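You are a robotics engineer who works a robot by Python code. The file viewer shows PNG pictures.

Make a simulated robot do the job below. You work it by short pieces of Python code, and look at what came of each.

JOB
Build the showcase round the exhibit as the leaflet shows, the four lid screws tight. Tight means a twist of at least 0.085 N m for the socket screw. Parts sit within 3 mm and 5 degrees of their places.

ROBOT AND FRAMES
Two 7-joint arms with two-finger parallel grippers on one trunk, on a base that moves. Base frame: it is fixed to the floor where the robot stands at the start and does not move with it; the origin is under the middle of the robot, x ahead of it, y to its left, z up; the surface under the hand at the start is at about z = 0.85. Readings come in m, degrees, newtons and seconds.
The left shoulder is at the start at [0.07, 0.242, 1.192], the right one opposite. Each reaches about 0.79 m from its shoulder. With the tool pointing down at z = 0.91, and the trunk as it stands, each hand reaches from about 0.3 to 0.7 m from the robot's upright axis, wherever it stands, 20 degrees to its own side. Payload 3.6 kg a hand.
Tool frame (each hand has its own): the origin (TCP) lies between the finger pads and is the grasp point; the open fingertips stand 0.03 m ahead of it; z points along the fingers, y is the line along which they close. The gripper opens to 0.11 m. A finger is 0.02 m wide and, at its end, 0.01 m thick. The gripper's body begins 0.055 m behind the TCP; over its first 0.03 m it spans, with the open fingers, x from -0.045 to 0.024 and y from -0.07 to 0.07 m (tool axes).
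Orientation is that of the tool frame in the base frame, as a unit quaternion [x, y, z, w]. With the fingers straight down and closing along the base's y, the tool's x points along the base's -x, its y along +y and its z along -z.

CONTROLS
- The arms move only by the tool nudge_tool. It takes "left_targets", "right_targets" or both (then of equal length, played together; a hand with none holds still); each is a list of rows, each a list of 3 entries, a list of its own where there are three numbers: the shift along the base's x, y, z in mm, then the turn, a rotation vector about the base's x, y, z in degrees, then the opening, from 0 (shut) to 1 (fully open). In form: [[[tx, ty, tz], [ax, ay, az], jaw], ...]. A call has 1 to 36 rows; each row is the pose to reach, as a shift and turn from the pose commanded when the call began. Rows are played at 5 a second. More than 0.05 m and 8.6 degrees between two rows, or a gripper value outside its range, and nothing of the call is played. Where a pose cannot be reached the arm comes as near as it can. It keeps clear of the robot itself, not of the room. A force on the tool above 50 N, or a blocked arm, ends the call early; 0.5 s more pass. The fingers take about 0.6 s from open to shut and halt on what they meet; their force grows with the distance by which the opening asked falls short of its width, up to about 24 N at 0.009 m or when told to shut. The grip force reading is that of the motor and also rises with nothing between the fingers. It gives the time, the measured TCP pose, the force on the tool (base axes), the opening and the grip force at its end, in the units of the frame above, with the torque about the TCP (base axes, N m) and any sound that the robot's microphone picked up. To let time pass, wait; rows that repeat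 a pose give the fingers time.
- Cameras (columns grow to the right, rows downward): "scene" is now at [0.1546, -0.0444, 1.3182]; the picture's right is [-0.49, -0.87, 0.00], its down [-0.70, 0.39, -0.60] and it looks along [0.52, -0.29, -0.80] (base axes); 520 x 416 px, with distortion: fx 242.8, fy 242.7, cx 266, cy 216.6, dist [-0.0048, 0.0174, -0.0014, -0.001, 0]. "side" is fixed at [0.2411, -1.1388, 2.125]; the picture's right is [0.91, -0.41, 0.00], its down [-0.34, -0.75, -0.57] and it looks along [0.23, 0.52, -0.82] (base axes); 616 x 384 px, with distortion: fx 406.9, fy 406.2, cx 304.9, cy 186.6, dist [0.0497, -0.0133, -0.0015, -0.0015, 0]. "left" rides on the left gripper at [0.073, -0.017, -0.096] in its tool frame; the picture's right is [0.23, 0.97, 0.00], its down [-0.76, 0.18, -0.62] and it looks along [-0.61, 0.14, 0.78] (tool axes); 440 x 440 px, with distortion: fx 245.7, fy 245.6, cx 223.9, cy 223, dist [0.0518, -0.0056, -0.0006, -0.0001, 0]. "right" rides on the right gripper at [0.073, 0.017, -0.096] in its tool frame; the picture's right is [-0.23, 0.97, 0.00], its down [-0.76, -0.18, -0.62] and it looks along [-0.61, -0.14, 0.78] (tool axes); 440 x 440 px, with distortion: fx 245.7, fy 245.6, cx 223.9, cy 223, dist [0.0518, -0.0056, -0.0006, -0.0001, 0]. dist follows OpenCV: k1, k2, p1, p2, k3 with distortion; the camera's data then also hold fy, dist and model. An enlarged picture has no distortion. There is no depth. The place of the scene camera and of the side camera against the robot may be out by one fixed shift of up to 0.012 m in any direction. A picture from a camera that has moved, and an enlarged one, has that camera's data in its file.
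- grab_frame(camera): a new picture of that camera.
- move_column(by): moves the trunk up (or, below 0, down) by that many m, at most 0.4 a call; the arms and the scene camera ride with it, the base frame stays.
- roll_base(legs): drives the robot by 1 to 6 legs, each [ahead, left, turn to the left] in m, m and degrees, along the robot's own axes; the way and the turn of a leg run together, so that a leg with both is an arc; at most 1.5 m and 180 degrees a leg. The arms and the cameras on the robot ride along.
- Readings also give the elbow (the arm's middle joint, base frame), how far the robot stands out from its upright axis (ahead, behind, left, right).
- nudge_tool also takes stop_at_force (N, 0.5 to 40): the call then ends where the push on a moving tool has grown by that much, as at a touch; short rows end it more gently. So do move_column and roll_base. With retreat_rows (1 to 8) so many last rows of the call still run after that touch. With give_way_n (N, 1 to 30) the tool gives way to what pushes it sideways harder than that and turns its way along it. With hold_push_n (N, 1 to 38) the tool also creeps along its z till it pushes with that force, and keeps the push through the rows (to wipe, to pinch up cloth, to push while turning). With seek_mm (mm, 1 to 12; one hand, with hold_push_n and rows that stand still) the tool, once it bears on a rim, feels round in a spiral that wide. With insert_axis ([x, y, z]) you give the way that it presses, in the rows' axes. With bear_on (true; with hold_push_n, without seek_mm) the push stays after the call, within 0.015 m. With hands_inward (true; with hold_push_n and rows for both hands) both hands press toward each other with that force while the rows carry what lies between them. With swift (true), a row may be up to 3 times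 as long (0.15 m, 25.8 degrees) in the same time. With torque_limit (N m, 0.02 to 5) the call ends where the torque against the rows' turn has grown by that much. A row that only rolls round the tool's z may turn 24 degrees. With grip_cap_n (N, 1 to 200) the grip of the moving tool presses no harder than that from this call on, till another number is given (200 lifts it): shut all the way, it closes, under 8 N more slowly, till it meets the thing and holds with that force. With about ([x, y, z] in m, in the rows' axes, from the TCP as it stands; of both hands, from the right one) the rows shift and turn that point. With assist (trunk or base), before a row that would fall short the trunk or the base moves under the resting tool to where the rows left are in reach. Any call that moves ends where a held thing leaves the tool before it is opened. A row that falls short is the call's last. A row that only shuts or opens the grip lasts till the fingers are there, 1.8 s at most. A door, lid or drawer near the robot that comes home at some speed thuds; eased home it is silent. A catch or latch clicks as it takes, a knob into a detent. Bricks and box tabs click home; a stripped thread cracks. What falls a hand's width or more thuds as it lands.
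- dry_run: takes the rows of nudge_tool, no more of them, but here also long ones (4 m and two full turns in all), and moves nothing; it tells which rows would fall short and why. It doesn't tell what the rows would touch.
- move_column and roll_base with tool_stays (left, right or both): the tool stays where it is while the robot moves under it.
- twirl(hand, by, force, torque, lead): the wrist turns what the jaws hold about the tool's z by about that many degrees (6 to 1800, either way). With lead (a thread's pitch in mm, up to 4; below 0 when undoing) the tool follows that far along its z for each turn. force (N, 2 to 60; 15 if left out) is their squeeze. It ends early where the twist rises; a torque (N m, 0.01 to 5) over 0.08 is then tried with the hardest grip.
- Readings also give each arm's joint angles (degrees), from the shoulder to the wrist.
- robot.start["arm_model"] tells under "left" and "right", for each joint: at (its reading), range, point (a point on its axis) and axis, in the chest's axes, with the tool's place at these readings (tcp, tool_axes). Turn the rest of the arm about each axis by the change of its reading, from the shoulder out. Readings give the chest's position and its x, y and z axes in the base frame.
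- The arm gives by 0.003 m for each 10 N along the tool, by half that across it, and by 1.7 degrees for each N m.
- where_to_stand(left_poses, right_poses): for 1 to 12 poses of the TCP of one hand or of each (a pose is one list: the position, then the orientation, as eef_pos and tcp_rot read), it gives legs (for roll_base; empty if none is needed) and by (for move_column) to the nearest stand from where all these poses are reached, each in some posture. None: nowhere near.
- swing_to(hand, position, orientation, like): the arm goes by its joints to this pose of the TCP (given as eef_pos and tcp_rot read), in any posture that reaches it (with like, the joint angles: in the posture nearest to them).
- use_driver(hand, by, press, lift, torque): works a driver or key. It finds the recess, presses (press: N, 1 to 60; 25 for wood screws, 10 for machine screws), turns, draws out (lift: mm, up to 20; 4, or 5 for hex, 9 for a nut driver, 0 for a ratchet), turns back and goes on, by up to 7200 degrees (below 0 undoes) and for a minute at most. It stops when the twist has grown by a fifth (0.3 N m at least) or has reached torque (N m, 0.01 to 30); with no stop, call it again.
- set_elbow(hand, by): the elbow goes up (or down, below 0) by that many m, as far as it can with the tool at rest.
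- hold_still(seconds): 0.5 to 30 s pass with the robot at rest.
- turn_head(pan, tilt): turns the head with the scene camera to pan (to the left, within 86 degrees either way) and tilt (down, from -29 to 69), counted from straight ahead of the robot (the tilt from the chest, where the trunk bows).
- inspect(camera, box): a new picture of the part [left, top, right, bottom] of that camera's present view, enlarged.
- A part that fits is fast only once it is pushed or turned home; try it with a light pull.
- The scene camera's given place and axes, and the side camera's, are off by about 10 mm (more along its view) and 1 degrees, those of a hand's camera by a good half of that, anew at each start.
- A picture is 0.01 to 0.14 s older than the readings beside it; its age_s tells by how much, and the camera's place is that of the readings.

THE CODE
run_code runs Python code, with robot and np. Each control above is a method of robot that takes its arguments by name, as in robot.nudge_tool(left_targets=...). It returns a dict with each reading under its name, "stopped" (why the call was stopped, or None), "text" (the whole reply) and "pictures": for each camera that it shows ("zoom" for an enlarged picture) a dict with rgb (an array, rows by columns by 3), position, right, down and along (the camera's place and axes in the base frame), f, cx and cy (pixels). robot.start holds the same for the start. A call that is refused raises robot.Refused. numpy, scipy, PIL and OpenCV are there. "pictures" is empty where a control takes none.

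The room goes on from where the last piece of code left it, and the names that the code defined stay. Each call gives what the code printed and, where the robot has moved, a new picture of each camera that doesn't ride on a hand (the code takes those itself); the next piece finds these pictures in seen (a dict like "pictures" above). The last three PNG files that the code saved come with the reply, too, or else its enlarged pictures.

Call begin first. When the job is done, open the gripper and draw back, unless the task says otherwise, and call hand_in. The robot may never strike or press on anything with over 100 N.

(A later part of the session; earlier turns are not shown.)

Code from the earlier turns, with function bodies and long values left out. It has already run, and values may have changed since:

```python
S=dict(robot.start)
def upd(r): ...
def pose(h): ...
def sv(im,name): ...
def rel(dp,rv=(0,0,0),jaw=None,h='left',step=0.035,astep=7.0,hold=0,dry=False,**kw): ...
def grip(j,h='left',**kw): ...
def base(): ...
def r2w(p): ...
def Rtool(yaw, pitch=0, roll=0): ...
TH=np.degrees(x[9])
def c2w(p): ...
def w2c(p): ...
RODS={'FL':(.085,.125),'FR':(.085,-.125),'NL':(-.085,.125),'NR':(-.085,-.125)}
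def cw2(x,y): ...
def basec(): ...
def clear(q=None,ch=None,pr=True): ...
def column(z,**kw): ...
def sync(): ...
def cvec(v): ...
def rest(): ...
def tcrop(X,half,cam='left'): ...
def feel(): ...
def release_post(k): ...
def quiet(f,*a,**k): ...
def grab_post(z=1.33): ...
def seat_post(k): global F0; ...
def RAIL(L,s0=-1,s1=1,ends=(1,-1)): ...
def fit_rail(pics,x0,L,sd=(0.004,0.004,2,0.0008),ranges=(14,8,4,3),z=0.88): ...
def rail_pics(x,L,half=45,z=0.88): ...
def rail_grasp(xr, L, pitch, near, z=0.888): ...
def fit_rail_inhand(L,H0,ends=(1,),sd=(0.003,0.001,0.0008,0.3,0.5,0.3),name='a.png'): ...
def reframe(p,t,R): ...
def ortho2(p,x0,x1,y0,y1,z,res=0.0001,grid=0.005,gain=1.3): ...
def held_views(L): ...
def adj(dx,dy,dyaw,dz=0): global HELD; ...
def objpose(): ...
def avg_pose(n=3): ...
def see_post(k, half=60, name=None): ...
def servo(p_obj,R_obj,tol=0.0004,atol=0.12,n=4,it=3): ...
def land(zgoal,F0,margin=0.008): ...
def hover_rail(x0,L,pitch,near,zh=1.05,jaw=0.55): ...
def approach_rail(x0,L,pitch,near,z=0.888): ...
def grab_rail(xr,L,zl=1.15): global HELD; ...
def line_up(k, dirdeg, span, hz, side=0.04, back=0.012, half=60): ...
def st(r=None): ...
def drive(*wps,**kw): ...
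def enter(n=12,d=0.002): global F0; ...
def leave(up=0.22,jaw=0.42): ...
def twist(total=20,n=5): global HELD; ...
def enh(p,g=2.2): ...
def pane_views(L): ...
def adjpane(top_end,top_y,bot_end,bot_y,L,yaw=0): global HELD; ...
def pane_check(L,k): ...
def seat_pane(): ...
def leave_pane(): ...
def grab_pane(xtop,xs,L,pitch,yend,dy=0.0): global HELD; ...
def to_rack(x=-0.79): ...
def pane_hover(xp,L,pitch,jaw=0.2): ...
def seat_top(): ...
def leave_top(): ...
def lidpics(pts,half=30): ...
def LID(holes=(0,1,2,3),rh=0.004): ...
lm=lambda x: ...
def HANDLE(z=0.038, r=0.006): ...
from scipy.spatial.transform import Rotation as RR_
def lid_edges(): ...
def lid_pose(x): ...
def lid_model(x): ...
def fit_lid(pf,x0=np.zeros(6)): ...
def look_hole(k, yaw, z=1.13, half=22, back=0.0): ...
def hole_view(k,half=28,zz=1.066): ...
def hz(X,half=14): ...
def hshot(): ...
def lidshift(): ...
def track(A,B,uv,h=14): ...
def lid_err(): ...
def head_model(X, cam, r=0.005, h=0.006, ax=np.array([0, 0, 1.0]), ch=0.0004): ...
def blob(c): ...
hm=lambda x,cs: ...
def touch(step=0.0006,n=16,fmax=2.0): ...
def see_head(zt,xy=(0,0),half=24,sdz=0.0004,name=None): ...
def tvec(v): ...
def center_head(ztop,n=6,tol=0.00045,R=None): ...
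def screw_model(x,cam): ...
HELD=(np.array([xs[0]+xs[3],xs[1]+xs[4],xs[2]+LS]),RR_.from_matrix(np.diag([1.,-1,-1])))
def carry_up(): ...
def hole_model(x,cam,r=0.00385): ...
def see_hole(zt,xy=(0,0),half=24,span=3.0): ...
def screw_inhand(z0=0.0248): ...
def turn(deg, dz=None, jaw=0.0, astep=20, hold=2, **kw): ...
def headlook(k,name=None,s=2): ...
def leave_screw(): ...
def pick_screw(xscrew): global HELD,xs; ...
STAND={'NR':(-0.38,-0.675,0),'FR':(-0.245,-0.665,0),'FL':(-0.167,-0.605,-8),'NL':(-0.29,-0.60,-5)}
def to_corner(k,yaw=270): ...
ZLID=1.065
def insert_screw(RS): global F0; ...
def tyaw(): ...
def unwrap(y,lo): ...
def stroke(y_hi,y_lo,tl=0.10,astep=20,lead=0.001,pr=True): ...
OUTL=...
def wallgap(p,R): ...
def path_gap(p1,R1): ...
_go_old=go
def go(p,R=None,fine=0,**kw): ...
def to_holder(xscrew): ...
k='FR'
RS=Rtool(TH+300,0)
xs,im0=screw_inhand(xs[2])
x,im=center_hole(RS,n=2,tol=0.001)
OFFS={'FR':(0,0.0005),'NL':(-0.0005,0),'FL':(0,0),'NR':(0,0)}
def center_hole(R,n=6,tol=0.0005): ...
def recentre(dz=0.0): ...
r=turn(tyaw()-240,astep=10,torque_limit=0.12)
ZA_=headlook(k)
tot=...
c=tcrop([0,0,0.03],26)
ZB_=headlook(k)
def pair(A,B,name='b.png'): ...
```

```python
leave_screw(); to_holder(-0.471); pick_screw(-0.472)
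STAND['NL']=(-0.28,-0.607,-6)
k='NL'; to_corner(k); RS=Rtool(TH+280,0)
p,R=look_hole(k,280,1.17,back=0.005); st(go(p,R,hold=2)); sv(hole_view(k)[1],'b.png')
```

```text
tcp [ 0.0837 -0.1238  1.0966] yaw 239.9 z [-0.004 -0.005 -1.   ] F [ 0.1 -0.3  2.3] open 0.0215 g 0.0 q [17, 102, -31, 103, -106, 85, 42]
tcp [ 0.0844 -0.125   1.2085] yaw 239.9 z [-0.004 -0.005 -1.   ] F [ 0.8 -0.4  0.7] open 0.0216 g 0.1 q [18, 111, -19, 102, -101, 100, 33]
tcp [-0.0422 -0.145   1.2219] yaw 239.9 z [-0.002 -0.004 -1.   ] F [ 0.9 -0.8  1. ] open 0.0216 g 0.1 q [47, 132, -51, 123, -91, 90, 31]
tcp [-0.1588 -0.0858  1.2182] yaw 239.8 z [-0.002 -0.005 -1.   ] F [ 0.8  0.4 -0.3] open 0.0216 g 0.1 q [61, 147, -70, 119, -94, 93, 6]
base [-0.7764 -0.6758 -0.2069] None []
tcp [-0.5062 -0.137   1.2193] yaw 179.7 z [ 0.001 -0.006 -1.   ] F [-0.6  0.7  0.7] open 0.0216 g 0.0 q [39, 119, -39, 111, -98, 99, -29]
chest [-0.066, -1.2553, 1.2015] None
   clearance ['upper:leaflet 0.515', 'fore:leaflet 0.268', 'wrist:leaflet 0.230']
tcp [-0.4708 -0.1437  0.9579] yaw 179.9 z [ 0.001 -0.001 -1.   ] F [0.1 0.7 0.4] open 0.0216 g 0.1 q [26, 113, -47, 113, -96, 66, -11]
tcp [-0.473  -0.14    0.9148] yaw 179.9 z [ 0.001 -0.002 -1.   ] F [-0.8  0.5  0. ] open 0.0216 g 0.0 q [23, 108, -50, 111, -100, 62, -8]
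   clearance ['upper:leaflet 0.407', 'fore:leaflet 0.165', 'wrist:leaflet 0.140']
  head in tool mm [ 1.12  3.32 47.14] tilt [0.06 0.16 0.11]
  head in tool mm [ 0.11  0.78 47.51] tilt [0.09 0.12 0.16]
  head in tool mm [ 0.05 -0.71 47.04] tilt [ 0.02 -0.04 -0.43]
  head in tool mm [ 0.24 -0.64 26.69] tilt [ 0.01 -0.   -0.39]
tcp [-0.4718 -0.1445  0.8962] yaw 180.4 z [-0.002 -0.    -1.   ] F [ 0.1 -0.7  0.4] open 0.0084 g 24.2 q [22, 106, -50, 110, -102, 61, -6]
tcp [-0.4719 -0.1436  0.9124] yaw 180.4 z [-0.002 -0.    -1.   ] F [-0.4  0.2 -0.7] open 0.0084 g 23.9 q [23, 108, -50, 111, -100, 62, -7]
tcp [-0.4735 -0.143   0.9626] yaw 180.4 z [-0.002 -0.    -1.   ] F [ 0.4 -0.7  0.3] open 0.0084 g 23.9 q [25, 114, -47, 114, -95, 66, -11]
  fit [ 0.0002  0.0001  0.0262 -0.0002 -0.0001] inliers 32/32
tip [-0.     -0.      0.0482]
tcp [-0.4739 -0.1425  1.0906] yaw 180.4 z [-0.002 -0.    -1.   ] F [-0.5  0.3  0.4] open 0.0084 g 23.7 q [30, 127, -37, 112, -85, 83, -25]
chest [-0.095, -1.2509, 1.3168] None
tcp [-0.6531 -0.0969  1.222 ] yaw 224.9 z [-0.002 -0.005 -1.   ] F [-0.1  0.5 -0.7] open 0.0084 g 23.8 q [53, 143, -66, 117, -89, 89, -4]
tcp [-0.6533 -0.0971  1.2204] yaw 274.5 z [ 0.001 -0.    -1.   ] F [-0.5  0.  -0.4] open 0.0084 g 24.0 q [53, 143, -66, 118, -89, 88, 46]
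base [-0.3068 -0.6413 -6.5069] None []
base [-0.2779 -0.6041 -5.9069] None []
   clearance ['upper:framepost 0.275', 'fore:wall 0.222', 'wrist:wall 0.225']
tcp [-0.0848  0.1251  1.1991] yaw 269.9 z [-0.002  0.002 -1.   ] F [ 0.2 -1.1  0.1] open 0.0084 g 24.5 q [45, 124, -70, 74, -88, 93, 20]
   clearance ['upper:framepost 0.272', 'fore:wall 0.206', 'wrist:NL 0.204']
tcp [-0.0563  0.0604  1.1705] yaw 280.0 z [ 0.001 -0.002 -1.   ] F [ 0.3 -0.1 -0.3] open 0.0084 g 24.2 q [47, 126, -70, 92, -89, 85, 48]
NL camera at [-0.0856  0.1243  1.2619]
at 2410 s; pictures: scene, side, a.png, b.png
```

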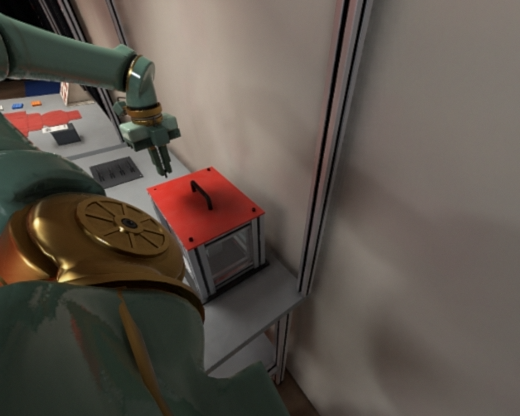

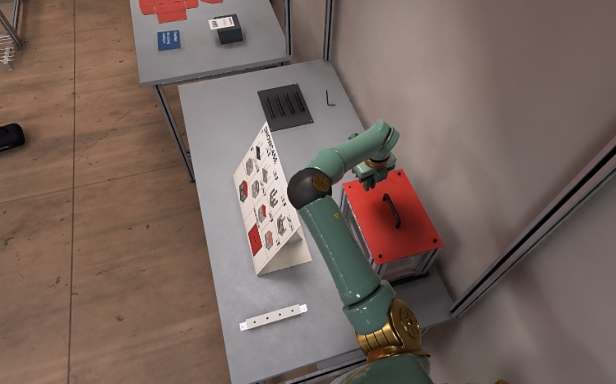

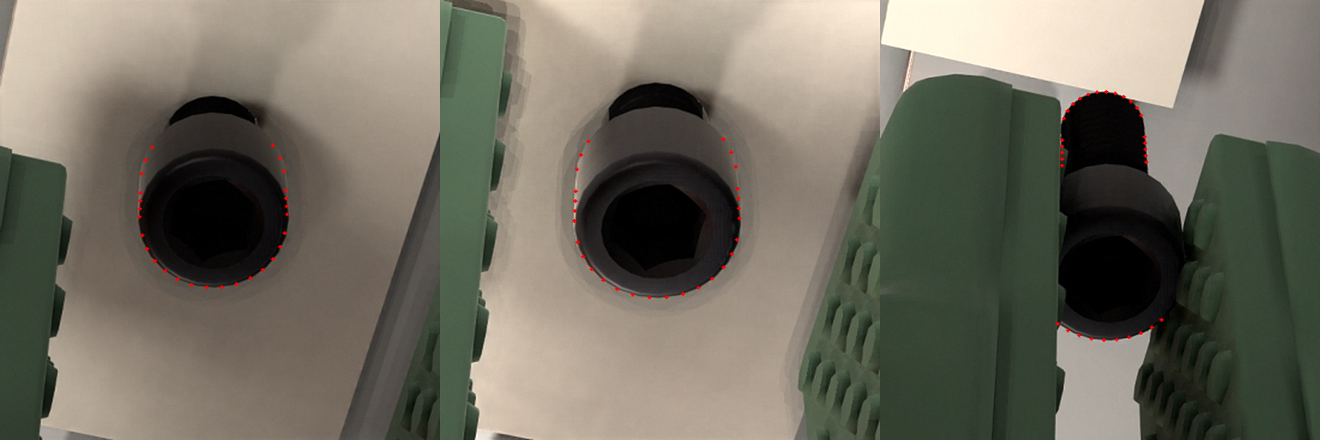

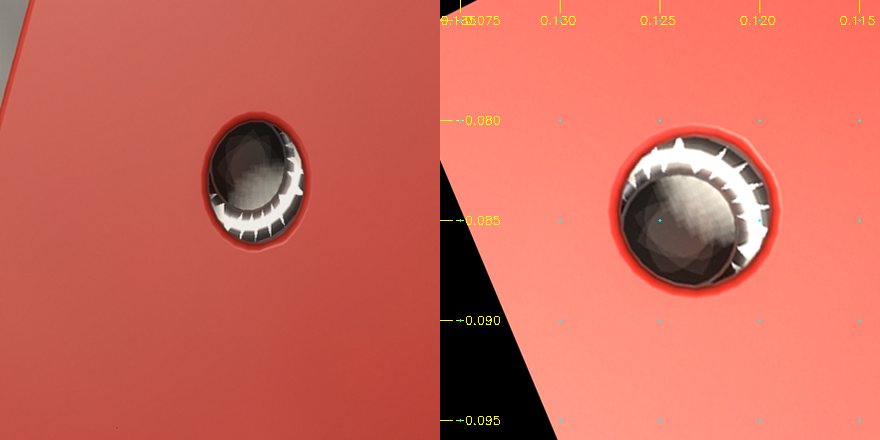

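```python
OFFS['NL']=(-0.0007,0.0005)
st(go(c2w([*RODS[k],1.17]),RS)); st(go(c2w([*RODS[k],ZLID+HELD[0][2]+0.010]),RS,step=0.012,hold=2)); clear()
print(S["left joints allow a turn about the tool's z of"])
x,im=center_hole(RS,n=2,tol=0.001)
insert_screw(RS)
```

```text
tcp [-0.0839  0.1242  1.1674] yaw 279.9 z [-0.001 -0.002 -1.   ] F [ 0.8 -0.1 -0.5] open 0.0084 g 24.4 q [48, 122, -74, 75, -87, 88, 32]
tcp [-0.0846  0.1263  1.1255] yaw 280.0 z [ 0.006  0.004 -1.   ] F [ 0.6 -0.3  0.5] open 0.0084 g 24.4 q [51, 119, -81, 76, -86, 81, 35]
   clearance ['upper:leaflet 0.257', 'fore:wall 0.208', 'wrist:NL 0.133']
[200.0, -140.0]
  hole-tip mm [-2.84  0.09] gap 13.1 tilt [-0.16  0.43  0.04] hole at [-0.0841  0.1236  1.065 ]
  hole-tip mm [-1.02  0.38] gap 12.4 tilt [ 0.2   0.01 -0.49] hole at [-0.0849  0.1231  1.065 ]
  hole-tip mm [-0.79  0.47] gap 5.6 tilt [ 0.21 -0.03 -0.51] hole at [-0.0843  0.1235  1.065 ]
  hole-tip mm [-0.55  0.05] gap 6.5 tilt [-0.21 -0.43  0.01] hole at [-0.0847  0.1224  1.065 ]
  hole-tip mm [ 0.19 -0.52] gap 6.6 tilt [-0.13  0.35  0.04] hole at [-0.0848  0.1225  1.065 ]
  hole-tip mm [-0.43  0.65] gap 6.5 tilt [ 0.24 -0.07  0.02] hole at [-0.085   0.1229  1.065 ]
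  hole-tip mm [0.7  0.13] gap 6.4 tilt [ 0.19 -0.   -0.02] hole at [-0.0853  0.1228  1.065 ]
  hole-tip mm [-0.43 -0.64] gap 6.3 tilt [-0.1   0.25 -0.03] hole at [-0.0849  0.123   1.065 ]
False tip [-0.0848  0.1235  1.053 ] [-0.5 -0.4  3.5]
at 2456 s; pictures: scene, side, a.png
```

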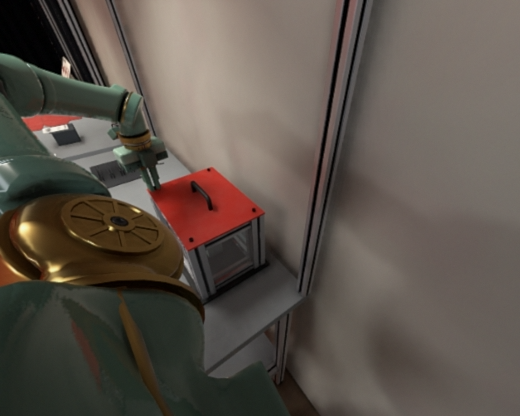

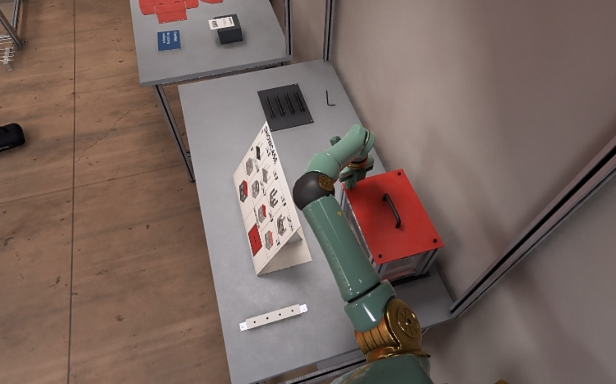

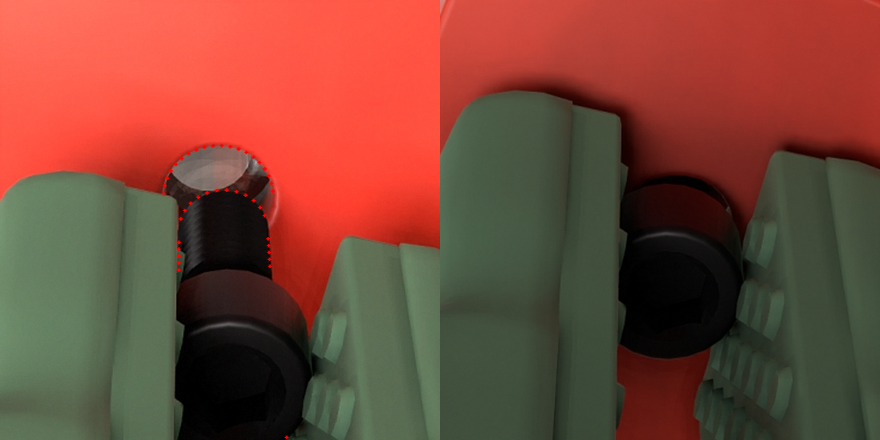

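```python
r=turn(170,astep=12,torque_limit=0.13); st(r); print(np.round(feel(),2).tolist()); tot=170
recentre(); pa=avg_pose(4)[0]; print(w2c(pa)); rel([0,0,1.1028-pa[2]],hold=2); ZA_=headlook(k); print(w2c(avg_pose(3)[0]))
for i in range(6):
    o=stroke(330,110,tl=0.13); tot+=o[0]
    if o[1]: break
    recentre()
print(tot); grip(0.2); st(go(pose('left')[0],Rtool(TH+240,0),hold=1)); c=tcrop([0,0,0.03],26); sv(np.asarray(c['rgb']),'a.png'); ZB_=headlook(k); pair(ZA_,ZB_)
```

```text
tcp [-0.0863  0.1244  1.1007] yaw 110.0 z [-0.005  0.015 -1.   ] F [-1.2  5.9  3.1] open 0.0084 g 23.9 q [55, 118, -85, 76, -88, 78, -132]
[[-0.78, 6.63, 2.94], [0.17, 0.02, 0.02]]
[-0.0859  0.1239  1.0989]
[-0.0864  0.1244  1.1031]
  330->110 z 1.1008 open 0.0088 [-2.3  0.5  0.1] [ 0.    0.05 -0.02] 
  330->110 z 1.1012 open 0.0088 [-1.   0.7  1.1] [-0.02 -0.01  0.  ] 
  330->110 z 1.1012 open 0.0085 [1.2 2.2 1.6] [ 0.04 -0.05  0.  ] 
  330->110 z 1.0994 open 0.0089 [0.8 1.1 1.5] [ 0.03  0.02 -0.01] 
  330->110 z 1.0989 open 0.0088 [-0.  -0.5  1.4] [ 0.02 -0.01 -0.04] 
  330->110 z 1.0985 open 0.0085 [2.1 2.4 1.4] [ 0.08 -0.02 -0.02] 
1491.837468865367
tcp [-0.0838  0.1243  1.1003] yaw 240.4 z [-0.001  0.002 -1.   ] F [ 0.6 -0.3  0.8] open 0.0223 g 0.0 q [54, 117, -85, 76, -86, 78, -2]
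at 2516 s; pictures: scene, side, a.png, b.png
```

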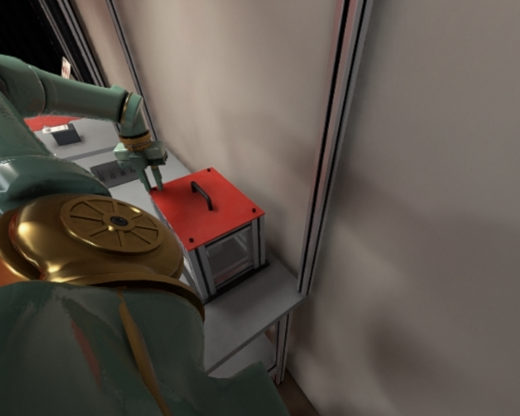

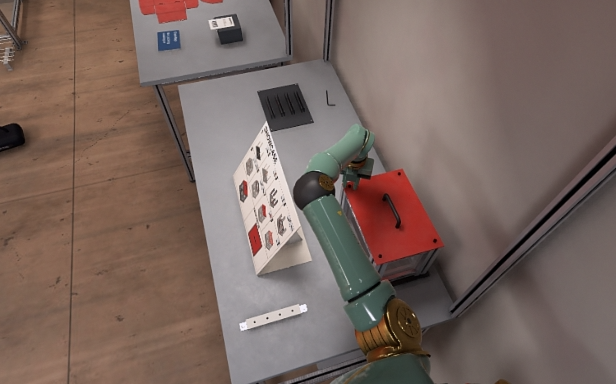

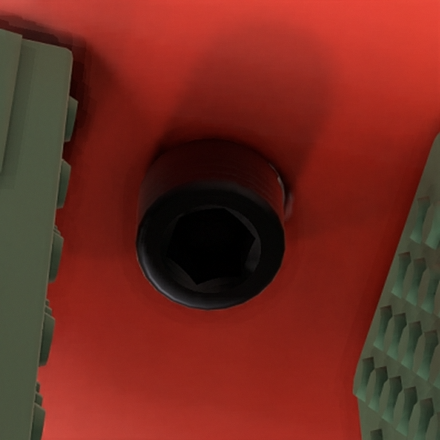

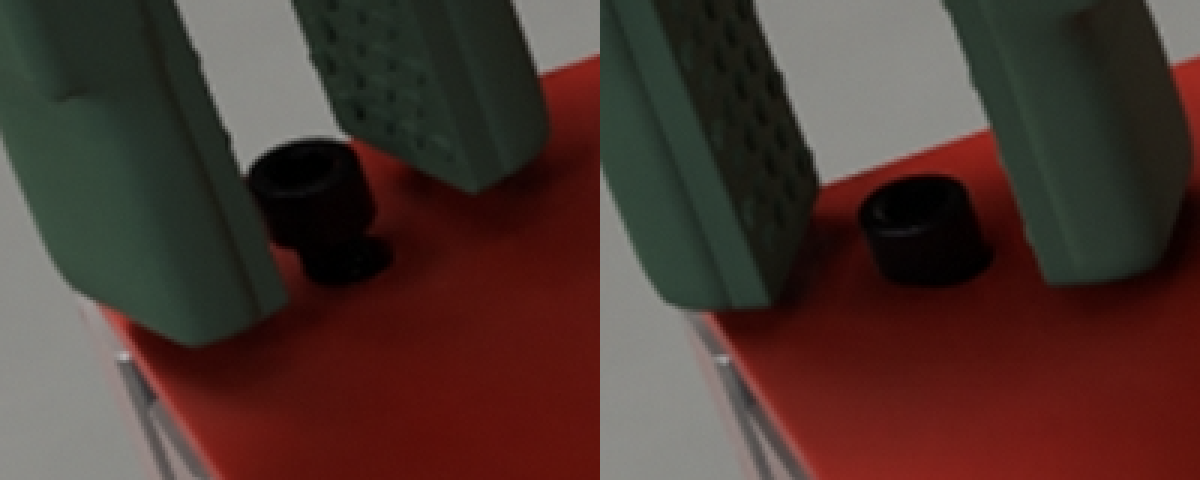

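```python
def tz(n=10):
    T=[]
    for i in range(n): upd(robot.hold_still(seconds=0.5)); T.append(S['left_torque'][2])
    return round(float(np.mean(T)),3),round(float(np.std(T)/np.sqrt(n)),3)
print('open',tz())
pa=avg_pose(4)[0]; print(w2c(pa)); rel([0,0,1.0988-pa[2]],hold=2)
for i in range(6):
    o=stroke(330,110,tl=0.10,astep=12,lead=0.0003); tot+=o[0]
    if o[1]: break
    recentre()
print(tot,o); print('held',tz()); st()
```

```text
open (0.0, 0.006)
[-0.0855  0.1241  1.0994]
  330->110 z 1.0984 open 0.0090 [-1.8  3.1 -0.2] [ 0.14  0.05 -0.02] 
  330->110 z 1.0975 open 0.0089 [-0.5 -0.8  0.9] [0.   0.04 0.01] 
  330->309 z 1.0988 open 0.0085 [-0.3 -0.2  0.8] [ 0.05  0.02 -0.04] stopped in row 3 (left hand): the torque grew by the amount asked; the
1952.6324850334495 (np.float64(20.858209317427168), 'stopped in row 3 (left hand): the torque grew by the amount asked; the commanded pose is now the measured one')
held (0.015, 0.01)
tcp [-0.0873  0.1237  1.0988] yaw 309.3 z [ 0.002 -0.001 -1.   ] F [-0.5  0.3  0.7] open 0.0084 g 23.9 q [53, 117, -85, 76, -84, 77, 66]
at 2553 s; pictures: scene, side
```

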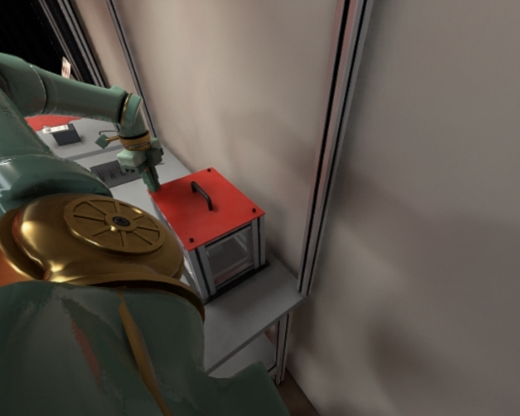

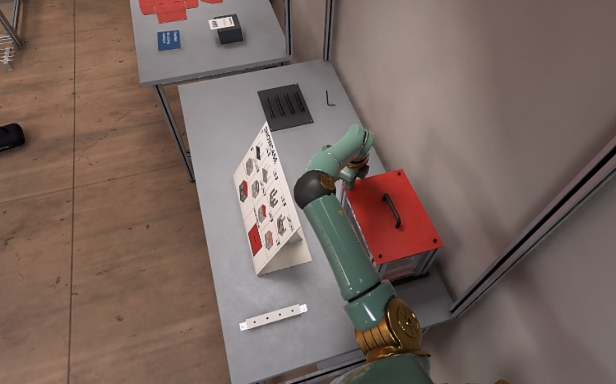

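```python
ims=[np.asarray(tcrop([0,0,0.028],16)['rgb'])]
for i in range(8):
    turn(3,dz=0,hold=1); t=tz(4); print('%.1f'%tyaw(),t,S['left_opening'],np.round(S['left_wrist_force'],1))
    if i in(3,7): ims.append(np.asarray(tcrop([0,0,0.028],16)['rgb']))
    if t[0]>0.2: break
ims.append(np.asarray(tcrop([0,0,0.028],16)['rgb']))
sv(np.clip((np.hstack(ims[:3])/255.)**0.5*330,0,255).astype(np.uint8),'a.png')
```

```text
306.5 (0.028, 0.014) 0.0084 [-1.2 -1.6 -0.3]
303.3 (0.01, 0.02) 0.0089 [-1.1 -0.3  0.4]
300.3 (0.028, 0.004) 0.0089 [-2.6  0.6 -0.2]
297.4 (0.025, 0.004) 0.009 [ 0.2 -1.4 -0.4]
294.4 (0.007, 0.006) 0.0089 [-0.1 -0.4  1.6]
291.4 (0.035, 0.009) 0.009 [-0.3 -1.  -0.6]
288.6 (0.013, 0.007) 0.009 [ 0.1 -0.8 -0.9]
285.5 (0.025, 0.007) 0.0091 [ 0.  -0.3  1.6]
at 2574 s; pictures: scene, side, a.png
```

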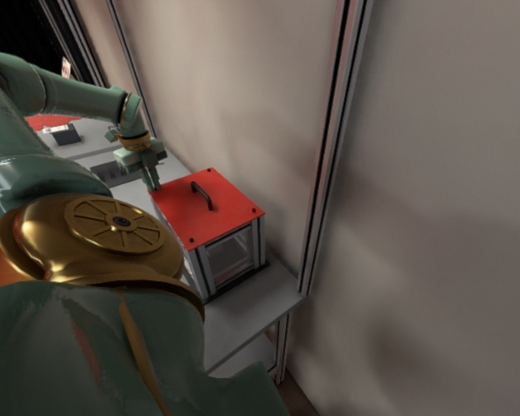

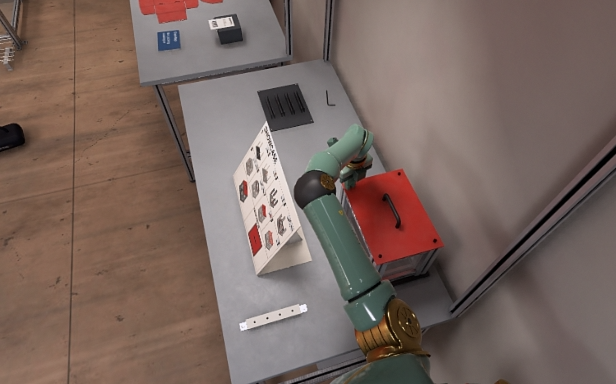

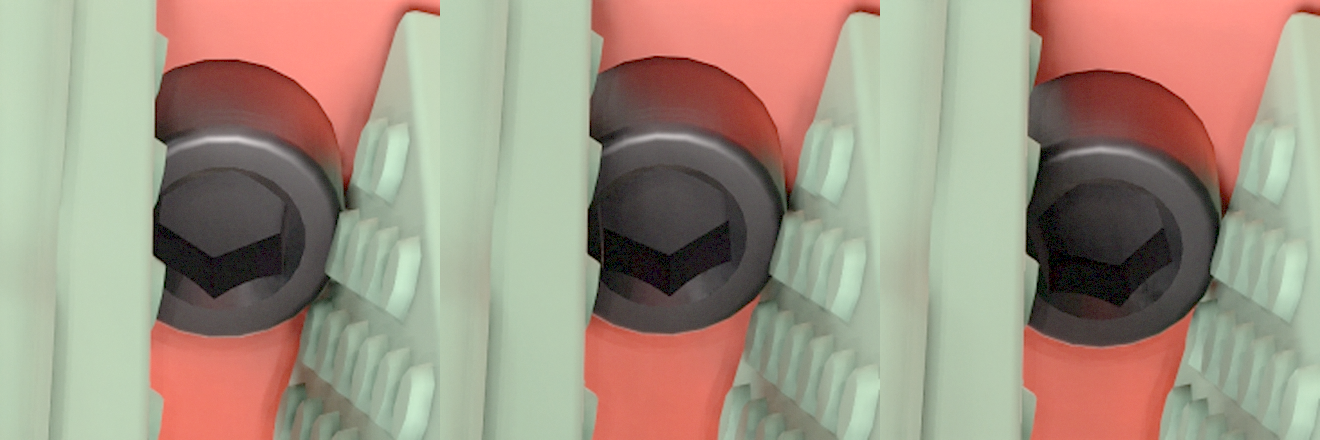

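```python
def gam(c): return np.clip((np.asarray(c['rgb'])/255.)**0.5*330,0,255).astype(np.uint8)
def hexpic(y=286):
    grip(0.2); d=unwrap(tyaw(),60)-y
    if abs(d)>1: turn(d,dz=0,jaw=0.2,astep=23,hold=2)
    rest(); return gam(tcrop([0,0,0.028],16))
ims=[hexpic()]
r=upd(robot.twirl(hand='left',by=180,force=60,lead=1.0,torque=0.12)); st(r); print(r.get('stopped'))
ims.append(hexpic()); st()
sv(np.hstack(ims),'a.png')
```

```text
tcp [-0.0863  0.1226  1.0985] yaw 105.4 z [ 0.006  0.001 -1.   ] F [-0.2 -0.  -0.1] open 0.0161 g 0.0 q [34, 119, -81, 76, -66, 67, -140]
   >> ['fingers rolled: 180.0', 'strokes: 2']
None
tcp [-0.0845  0.1219  1.099 ] yaw 285.7 z [ 0.004  0.002 -1.   ] F [0.2 1.1 0.5] open 0.0217 g 0.1 q [5, 122, -76, 76, -34, 56, 27]
at 2588 s; pictures: scene, side, a.png
```

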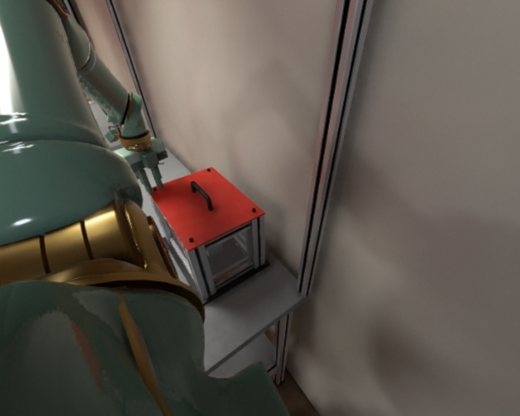

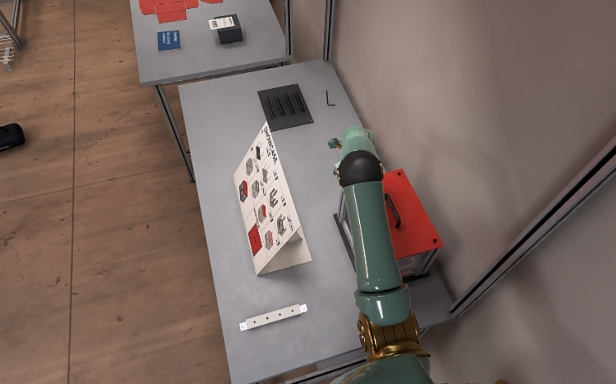

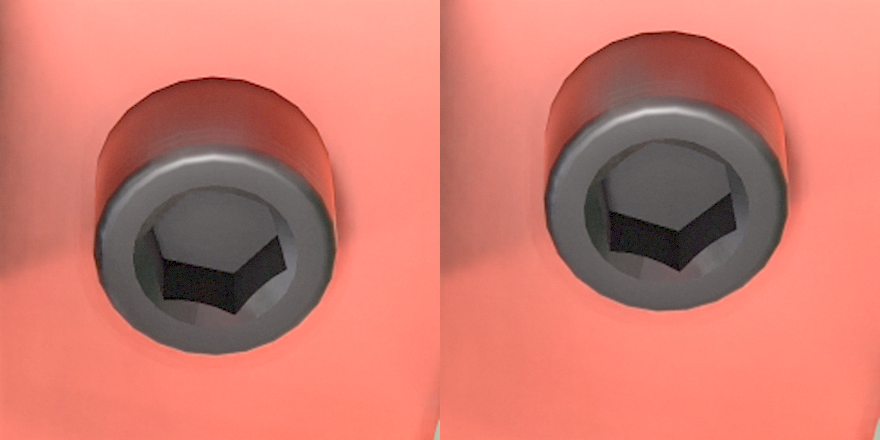

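```python
clear(); print(S['left_elbow'],w2c(S['left_elbow']))
x,im=center_head(1.071,n=4,R=Rtool(TH+286,0)); print(w2c(avg_pose(3)[0]))
def probe(tl,jaw,y_hi=320,deg=60,astep=6):
    grip(0.17); d=unwrap(tyaw(),60)-y_hi
    if abs(d)>1: turn(d,dz=0,jaw=0.17,astep=23,hold=1)
    grip(jaw); rel([0,0,0],hold=2); y=tyaw()
    r=turn(deg,dz=0,jaw=jaw,astep=astep,hold=0,torque_limit=tl)
    print('limit',tl,'jaw',jaw,'turned %.0f'%((y-tyaw())%360),(r.get('stopped') or 'no stop')[:20],'T',S['left_torque'],'F',S['left_wrist_force'],'open',S['left_opening'])
    return bool(r.get('stopped'))
for tl in (0.04,0.06): probe(tl,0.17)
for tl in (0.06,0.08,0.10,0.12,0.15):
    if not probe(tl,0.0): break
sv(np.hstack([ims[-1],hexpic()]),'a.png'); st()
```

```text
clearance ['upper:framepost 0.254', 'fore:NL 0.183', 'wrist:NL 0.106']
[0.5469, -0.7467, 1.4604] [-0.1834 -0.0954  1.4604]
  head in tool mm [-0.33  0.61 28.41] tilt [-0.07  0.23  0.3 ]
  head in tool mm [ 0.08 -0.36 28.75] tilt [-0.17  0.18 -0.23]
[-0.0846  0.1224  1.0975]
limit 0.04 jaw 0.17 turned 60 no stop T [0.0, -0.02, 0.02] F [1.0, -0.4, -1.3] open 0.019
limit 0.06 jaw 0.17 turned 60 no stop T [0.0, 0.04, 0.01] F [0.9, 0.9, 0.5] open 0.019
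limit 0.06 jaw 0.0 turned 12 stopped in row 4 (le T [-0.03, 0.03, -0.03] F [-0.6, 0.1, 0.6] open 0.0078
limit 0.08 jaw 0.0 turned 13 stopped in row 4 (le T [0.04, 0.0, -0.06] F [0.2, -0.9, 0.1] open 0.0081
limit 0.1 jaw 0.0 turned 15 stopped in row 3 (le T [0.0, -0.04, -0.01] F [0.1, -0.4, 0.8] open 0.0077
limit 0.12 jaw 0.0 turned 17 stopped in row 5 (le T [0.04, -0.03, -0.02] F [-1.0, 0.1, 1.4] open 0.0076
limit 0.15 jaw 0.0 turned 27 stopped in row 5 (le T [-0.04, -0.04, 0.03] F [-0.7, -0.6, 0.2] open 0.0078
tcp [-0.0845  0.125   1.0996] yaw 286.4 z [-0.012 -0.012 -1.   ] F [ 0.7  0.8 -0.4] open 0.0217 g 0.2 q [3, 122, -75, 74, -32, 58, 26]
at 2627 s; pictures: scene, side, a.png
```

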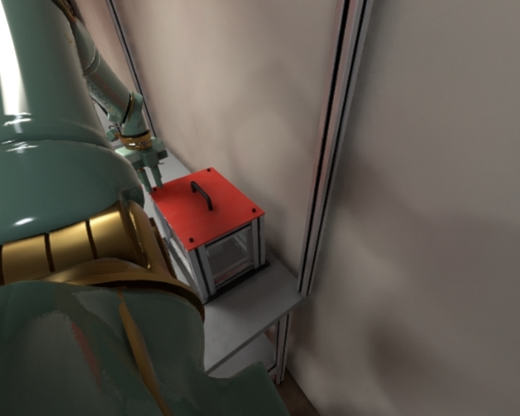

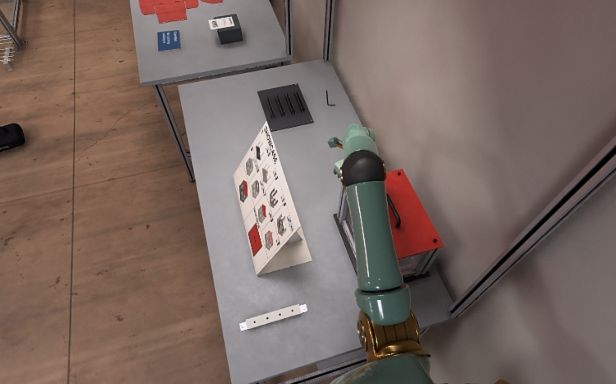

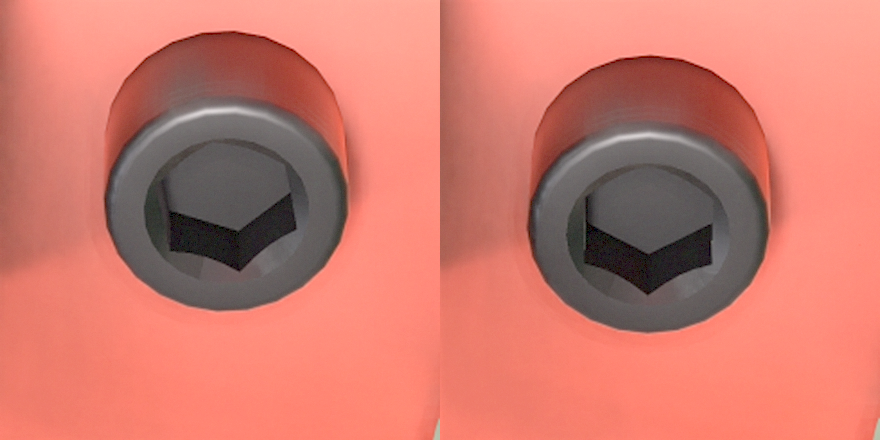

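```python
def level():
    grip(0.2); z=pose('left')[1].apply([0,0,1.0]); a=np.cross(z,[0,0,-1.0]); sh=(z-[0,0,-1.0])*0.028; sh[2]=0
    if np.degrees(np.linalg.norm(a))>0.4: rel(sh,np.degrees(a),hold=2)
level(); x,im=center_head(1.071,n=4,R=Rtool(TH+286,0)); print(w2c(avg_pose(3)[0]))
ims=[hexpic()]
probe(0.12,0.0); ims.append(hexpic()); level()
probe(0.15,0.0); ims.append(hexpic()); level()
sv(np.hstack(ims),'a.png'); st()
```

```text
head in tool mm [-1.31 -0.37 30.34] tilt [-0.38  0.31 -0.45]
  head in tool mm [-0.36  0.91 30.43] tilt [ 0.   -0.11  0.08]
  head in tool mm [ 0.65 -0.33 29.81] tilt [-0.01 -0.05  0.12]
  head in tool mm [ 0.06 -0.92 29.24] tilt [-0.   -0.05  0.13]
[-0.0852  0.123   1.0992]
limit 0.12 jaw 0.0 turned 25 stopped in row 6 (le T [0.03, 0.01, -0.02] F [-2.1, -0.4, 1.7] open 0.0078
limit 0.15 jaw 0.0 turned 30 stopped in row 7 (le T [0.08, 0.01, 0.01] F [-0.4, -0.6, 1.1] open 0.0078
tcp [-0.0861  0.1248  1.0992] yaw 286.2 z [-0.002 -0.003 -1.   ] F [-0.2  0.1  0.2] open 0.0218 g 0.1 q [3, 122, -75, 76, -32, 57, 26]
at 2655 s; pictures: scene, side, a.png
```

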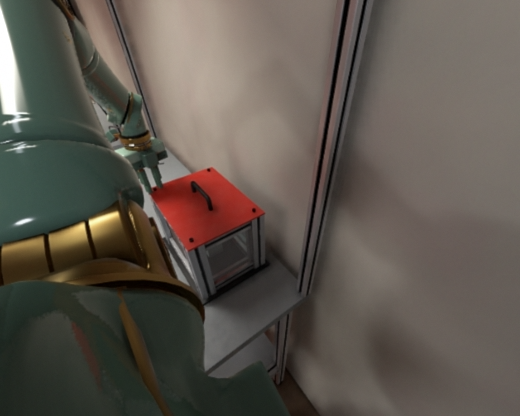

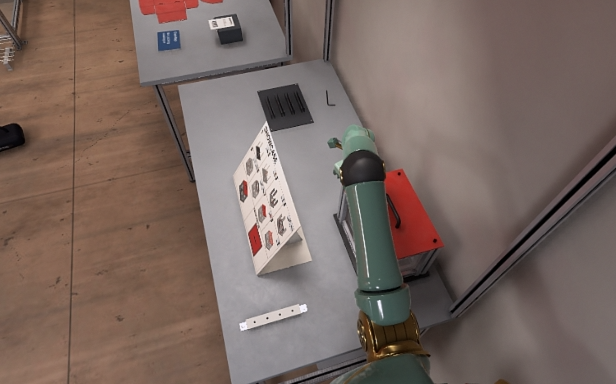

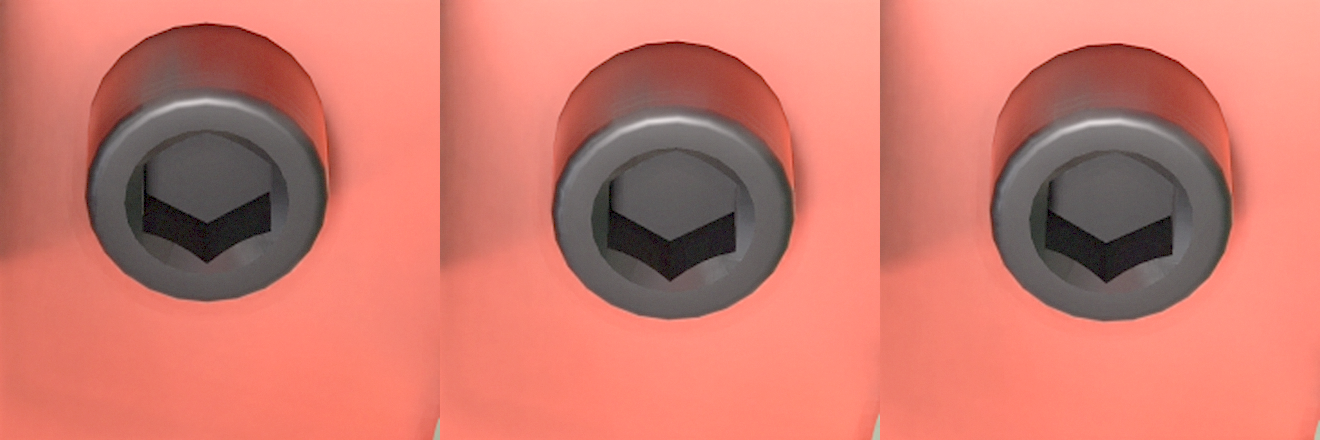

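```python
probe(0.17,0.0); ims=[ims[-1],hexpic()]; level(); sv(np.hstack(ims),'a.png'); headlook(k,'b.png',1)
leave_screw()
r=upd(robot.set_elbow(hand='left',by=-0.06)); st(r); clear(); print(w2c(S['left_elbow']))
def move_corner(k,yaw=286):
    sync(); y0=unwrap(tyaw(),100); p=w2c(pose('left')[0])
    st(go(c2w([min(p[0],-0.04),p[1],1.22]),Rtool(TH+y0,0)))
    st(go(r2w([0.08,0.58,1.22]),Rtool(TH+yaw,0)))
    x,y,hd=STAND[k]; b=basec()
    if y<b[1]: drive(cw2(b[0],y),(TH+hd,),cw2(x,y))
    else: drive((TH+hd,),cw2(x,b[1]),cw2(x,y))
    R=Rtool(TH+yaw,0); st(go(c2w([*RODS[k],1.20]),R)); clear()
    st(go(c2w([*RODS[k],1.118]),R,step=0.015,hold=2)); clear()
k='FR'; move_corner(k); print(S["left joints allow a turn about the tool's z of"])
```

```text
limit 0.17 jaw 0.0 turned 60 no stop T [0.0, 0.01, -0.01] F [-0.7, -0.4, 0.6] open 0.0088
tcp [-0.0854  0.1242  1.099 ] yaw 285.9 z [ 0.001 -0.003 -1.   ] F [ 1.1  0.9 -0.6] open 0.0217 g 0.0 q [3, 122, -75, 75, -32, 57, 25]
tcp [-0.0862  0.1234  1.2099] yaw 285.9 z [ 0.002 -0.001 -1.   ] F [0.2 0.9 0.3] open 0.0217 g 0.0 q [4, 133, -75, 73, -33, 73, 18]
tcp [-0.0857  0.1246  1.2086] yaw 285.9 z [ 0.004 -0.005 -1.   ] F [-0.4 -0.5  0.1] open 0.0217 g 0.0 q [40, 126, -68, 73, -82, 91, 34]
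   clearance ['upper:framepost 0.274', 'fore:wall 0.208', 'wrist:wall 0.211']
[-0.2735 -0.0914  1.4515]
tcp [-0.084   0.1229  1.2206] yaw 285.9 z [-0.006  0.003 -1.   ] F [ 0.5 -0.4  1.2] open 0.0217 g 0.1 q [38, 126, -67, 73, -82, 92, 34]
tcp [-0.1392 -0.033   1.2213] yaw 285.9 z [ 0.003  0.003 -1.   ] F [-0.3  0.3 -0.3] open 0.0217 g 0.0 q [64, 147, -70, 119, -97, 97, 57]
base [-0.2471 -0.6654  0.2931] None []
tcp [ 0.0838 -0.1238  1.199 ] yaw 285.9 z [ 0.    -0.005 -1.   ] F [ 0.7  0.3 -0.4] open 0.0217 g 0.1 q [36, 100, -28, 102, -118, 114, 76]
   clearance ['upper:leaflet 0.244', 'fore:wall 0.039', 'wrist:wall 0.042']
tcp [ 0.0886 -0.1261  1.1191] yaw 285.9 z [ 0.005  0.003 -1.   ] F [-0.5 -0.1 -0.8] open 0.0217 g 0.1 q [36, 98, -41, 104, -115, 97, 85]
   clearance ['upper:leaflet 0.233', 'fore:wall 0.035', 'wrist:wall 0.038']
[260.0, -80.0]
at 2675 s; pictures: scene, side, a.png, b.png
```

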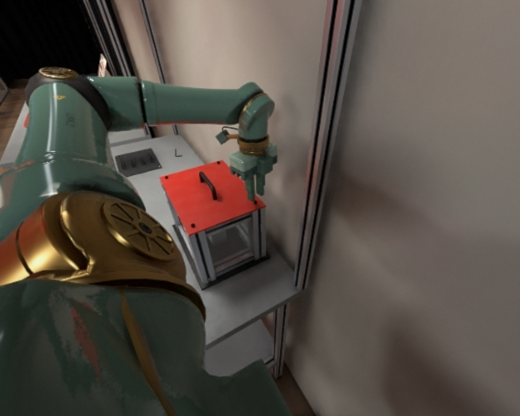

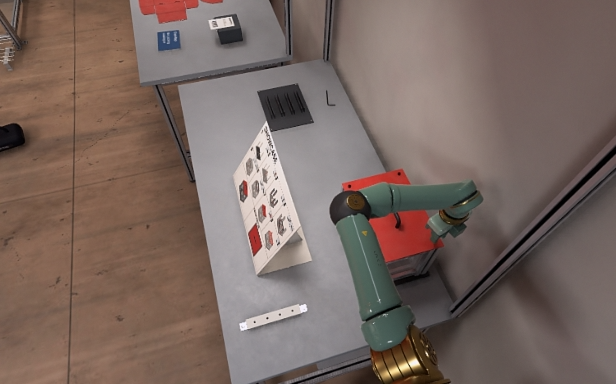

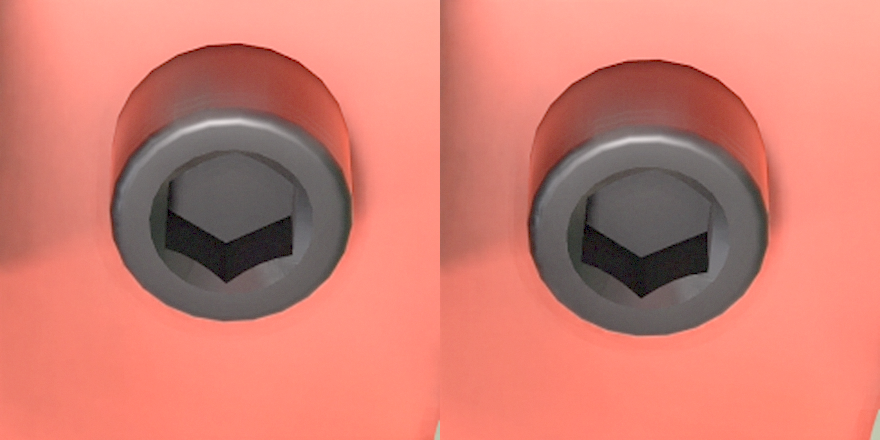

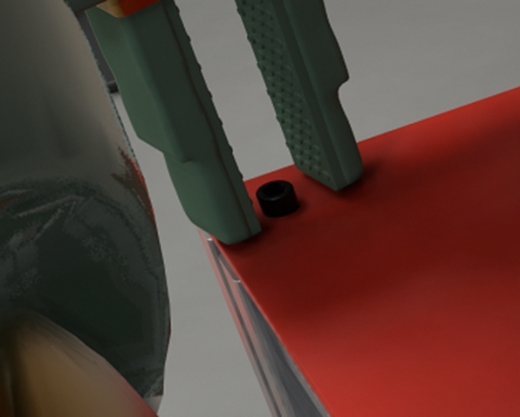

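```python
def run_down(ztop,z0,y_hi,y_lo,lead,n=12):
    R=Rtool(TH+286,0); tot=0
    x,im1=center_head(ztop,n=3,tol=0.0008,R=R); assert np.linalg.norm(x[:2])<0.003
    pa=avg_pose(3)[0]; rel([0,0,z0-pa[2]],step=0.004,hold=3)
    x,im2=center_head(ztop,n=5,R=R); assert np.linalg.norm(x[:2])<0.002; print(w2c(avg_pose(3)[0]))
    for i in range(n):
        o=stroke(y_hi,y_lo,tl=0.10,astep=12,lead=lead); tot+=o[0]
        if o[1] and o[0]<y_hi-y_lo-4: break
        recentre(0.0006 if pose('left')[0][2]<1.0975 else 0)
    print('turned',tot); level(); sv(np.hstack([im1,im2,hexpic()]),'a.png'); headlook(k,'b.png',1)
run_down(1.0738,1.1008,358,242,0.0007)
```

```text
head in tool mm [-0.68 -1.48 48.88] tilt [-0.13  0.3   0.07]
  head in tool mm [ 0.54  0.14 48.21] tilt [-0.46 -0.09 -0.4 ]
  head in tool mm [ 0.84 -0.31 47.78] tilt [ 0.2  -0.02  0.12]
  head in tool mm [ 1.15  0.18 28.95] tilt [0.24 0.   0.07]
  head in tool mm [ 0.27  0.18 28.39] tilt [ 0.23 -0.05  0.07]
[ 0.086  -0.1256  1.1009]
  358->242 z 1.0994 open 0.0088 [-2.5  1.2 -0.1] [0.02 0.05 0.03] 
  358->242 z 1.1005 open 0.0089 [-1.1  0.4  0.8] [0.02 0.04 0.02] 
  358->242 z 1.0990 open 0.0088 [-0.8  4.1  2. ] [0.08 0.   0.  ] 
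  358->242 z 1.1004 open 0.0091 [-2.2 -2.  -0. ] [-0.07  0.07  0.03] 
  358->242 z 1.0994 open 0.0089 [-0.8  0.2  0.3] [ 0.    0.04 -0.04] 
  358->242 z 1.0986 open 0.0086 [-1.8  0.9  1.2] [-0.    0.02  0.03] 
  358->242 z 1.0979 open 0.0087 [-0.5 -0.2  1.1] [ 0.01  0.01 -0.1 ] 
  358->338 z 1.0995 open 0.0082 [0.  0.8 0.1] [ 0.    0.05 -0.07] stopped in row 4 (left hand): the torque grew by the amount asked; the
turned 833.565338267894
at 2746 s; pictures: scene, side, a.png, b.png
```

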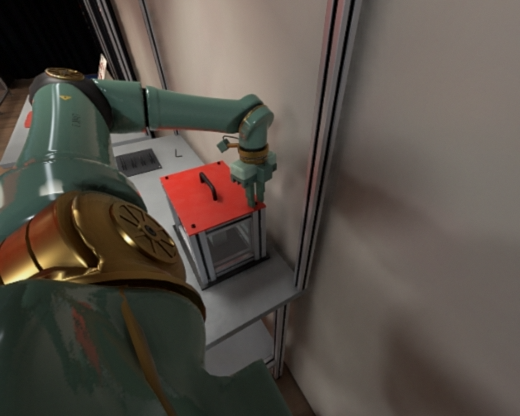

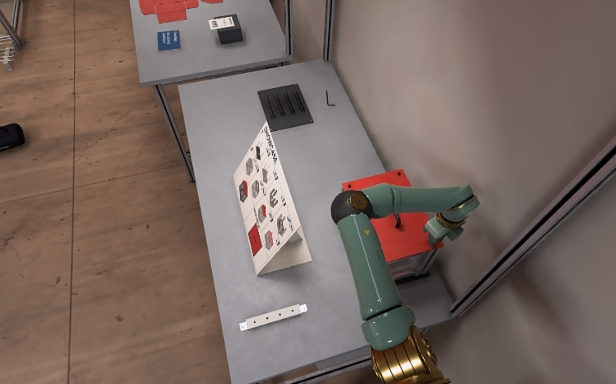

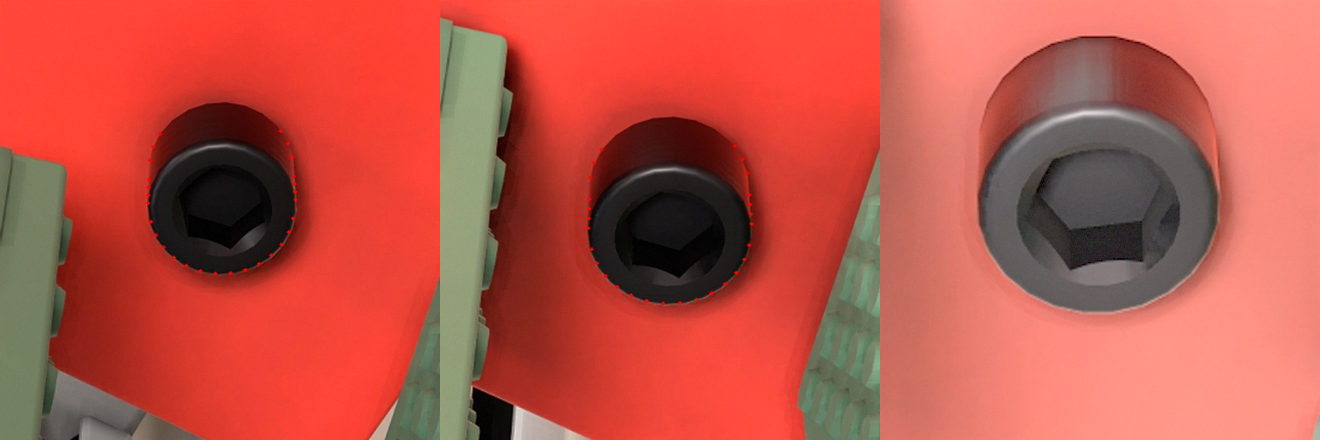

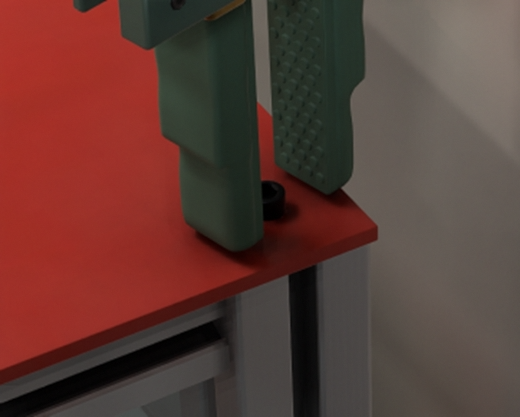

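```python
def tighten(tls=(0.15,0.15,0.15,0.15,0.12)):
    R=Rtool(TH+286,0); ims=[]
    level(); pa=avg_pose(3)[0]
    if abs(pa[2]-1.0985)>0.0007: rel([0,0,1.0985-pa[2]],hold=2)
    quiet(center_head,1.071,n=4,R=R); ims.append(hexpic()); print(w2c(avg_pose(3)[0]))
    for tl in tls:
        assert wallgap(*pose('left'))>0.010
        probe(tl,0.0); hexpic(); level(); quiet(center_head,1.071,n=2,R=R,tol=0.0007); ims.append(hexpic())
    sv(np.vstack([np.hstack(ims[:3]),np.hstack(ims[3:6])]),'a.png'); st()
tighten()
```

```text
[ 0.0863 -0.127   1.0976]
limit 0.15 jaw 0.0 turned 60 no stop T [0.02, 0.12, 0.07] F [-3.4, -0.3, 1.0] open 0.0086
limit 0.15 jaw 0.0 turned 60 no stop T [0.0, 0.11, 0.11] F [-4.9, -1.6, -0.3] open 0.0086
limit 0.15 jaw 0.0 turned 60 no stop T [-0.02, 0.06, 0.09] F [-2.4, 0.0, -0.3] open 0.0088
limit 0.15 jaw 0.0 turned 60 no stop T [0.0, 0.09, 0.09] F [-5.4, -0.5, 0.2] open 0.0088
limit 0.12 jaw 0.0 turned 60 no stop T [-0.01, 0.06, 0.1] F [-2.8, 0.7, -0.8] open 0.0089
tcp [ 0.0861 -0.1263  1.0984] yaw 285.5 z [ 0.002  0.007 -1.   ] F [-0.4  0.1 -0.1] open 0.0216 g 0.1 q [27, 99, -37, 104, -112, 90, 88]
at 2825 s; pictures: scene, side, a.png
```

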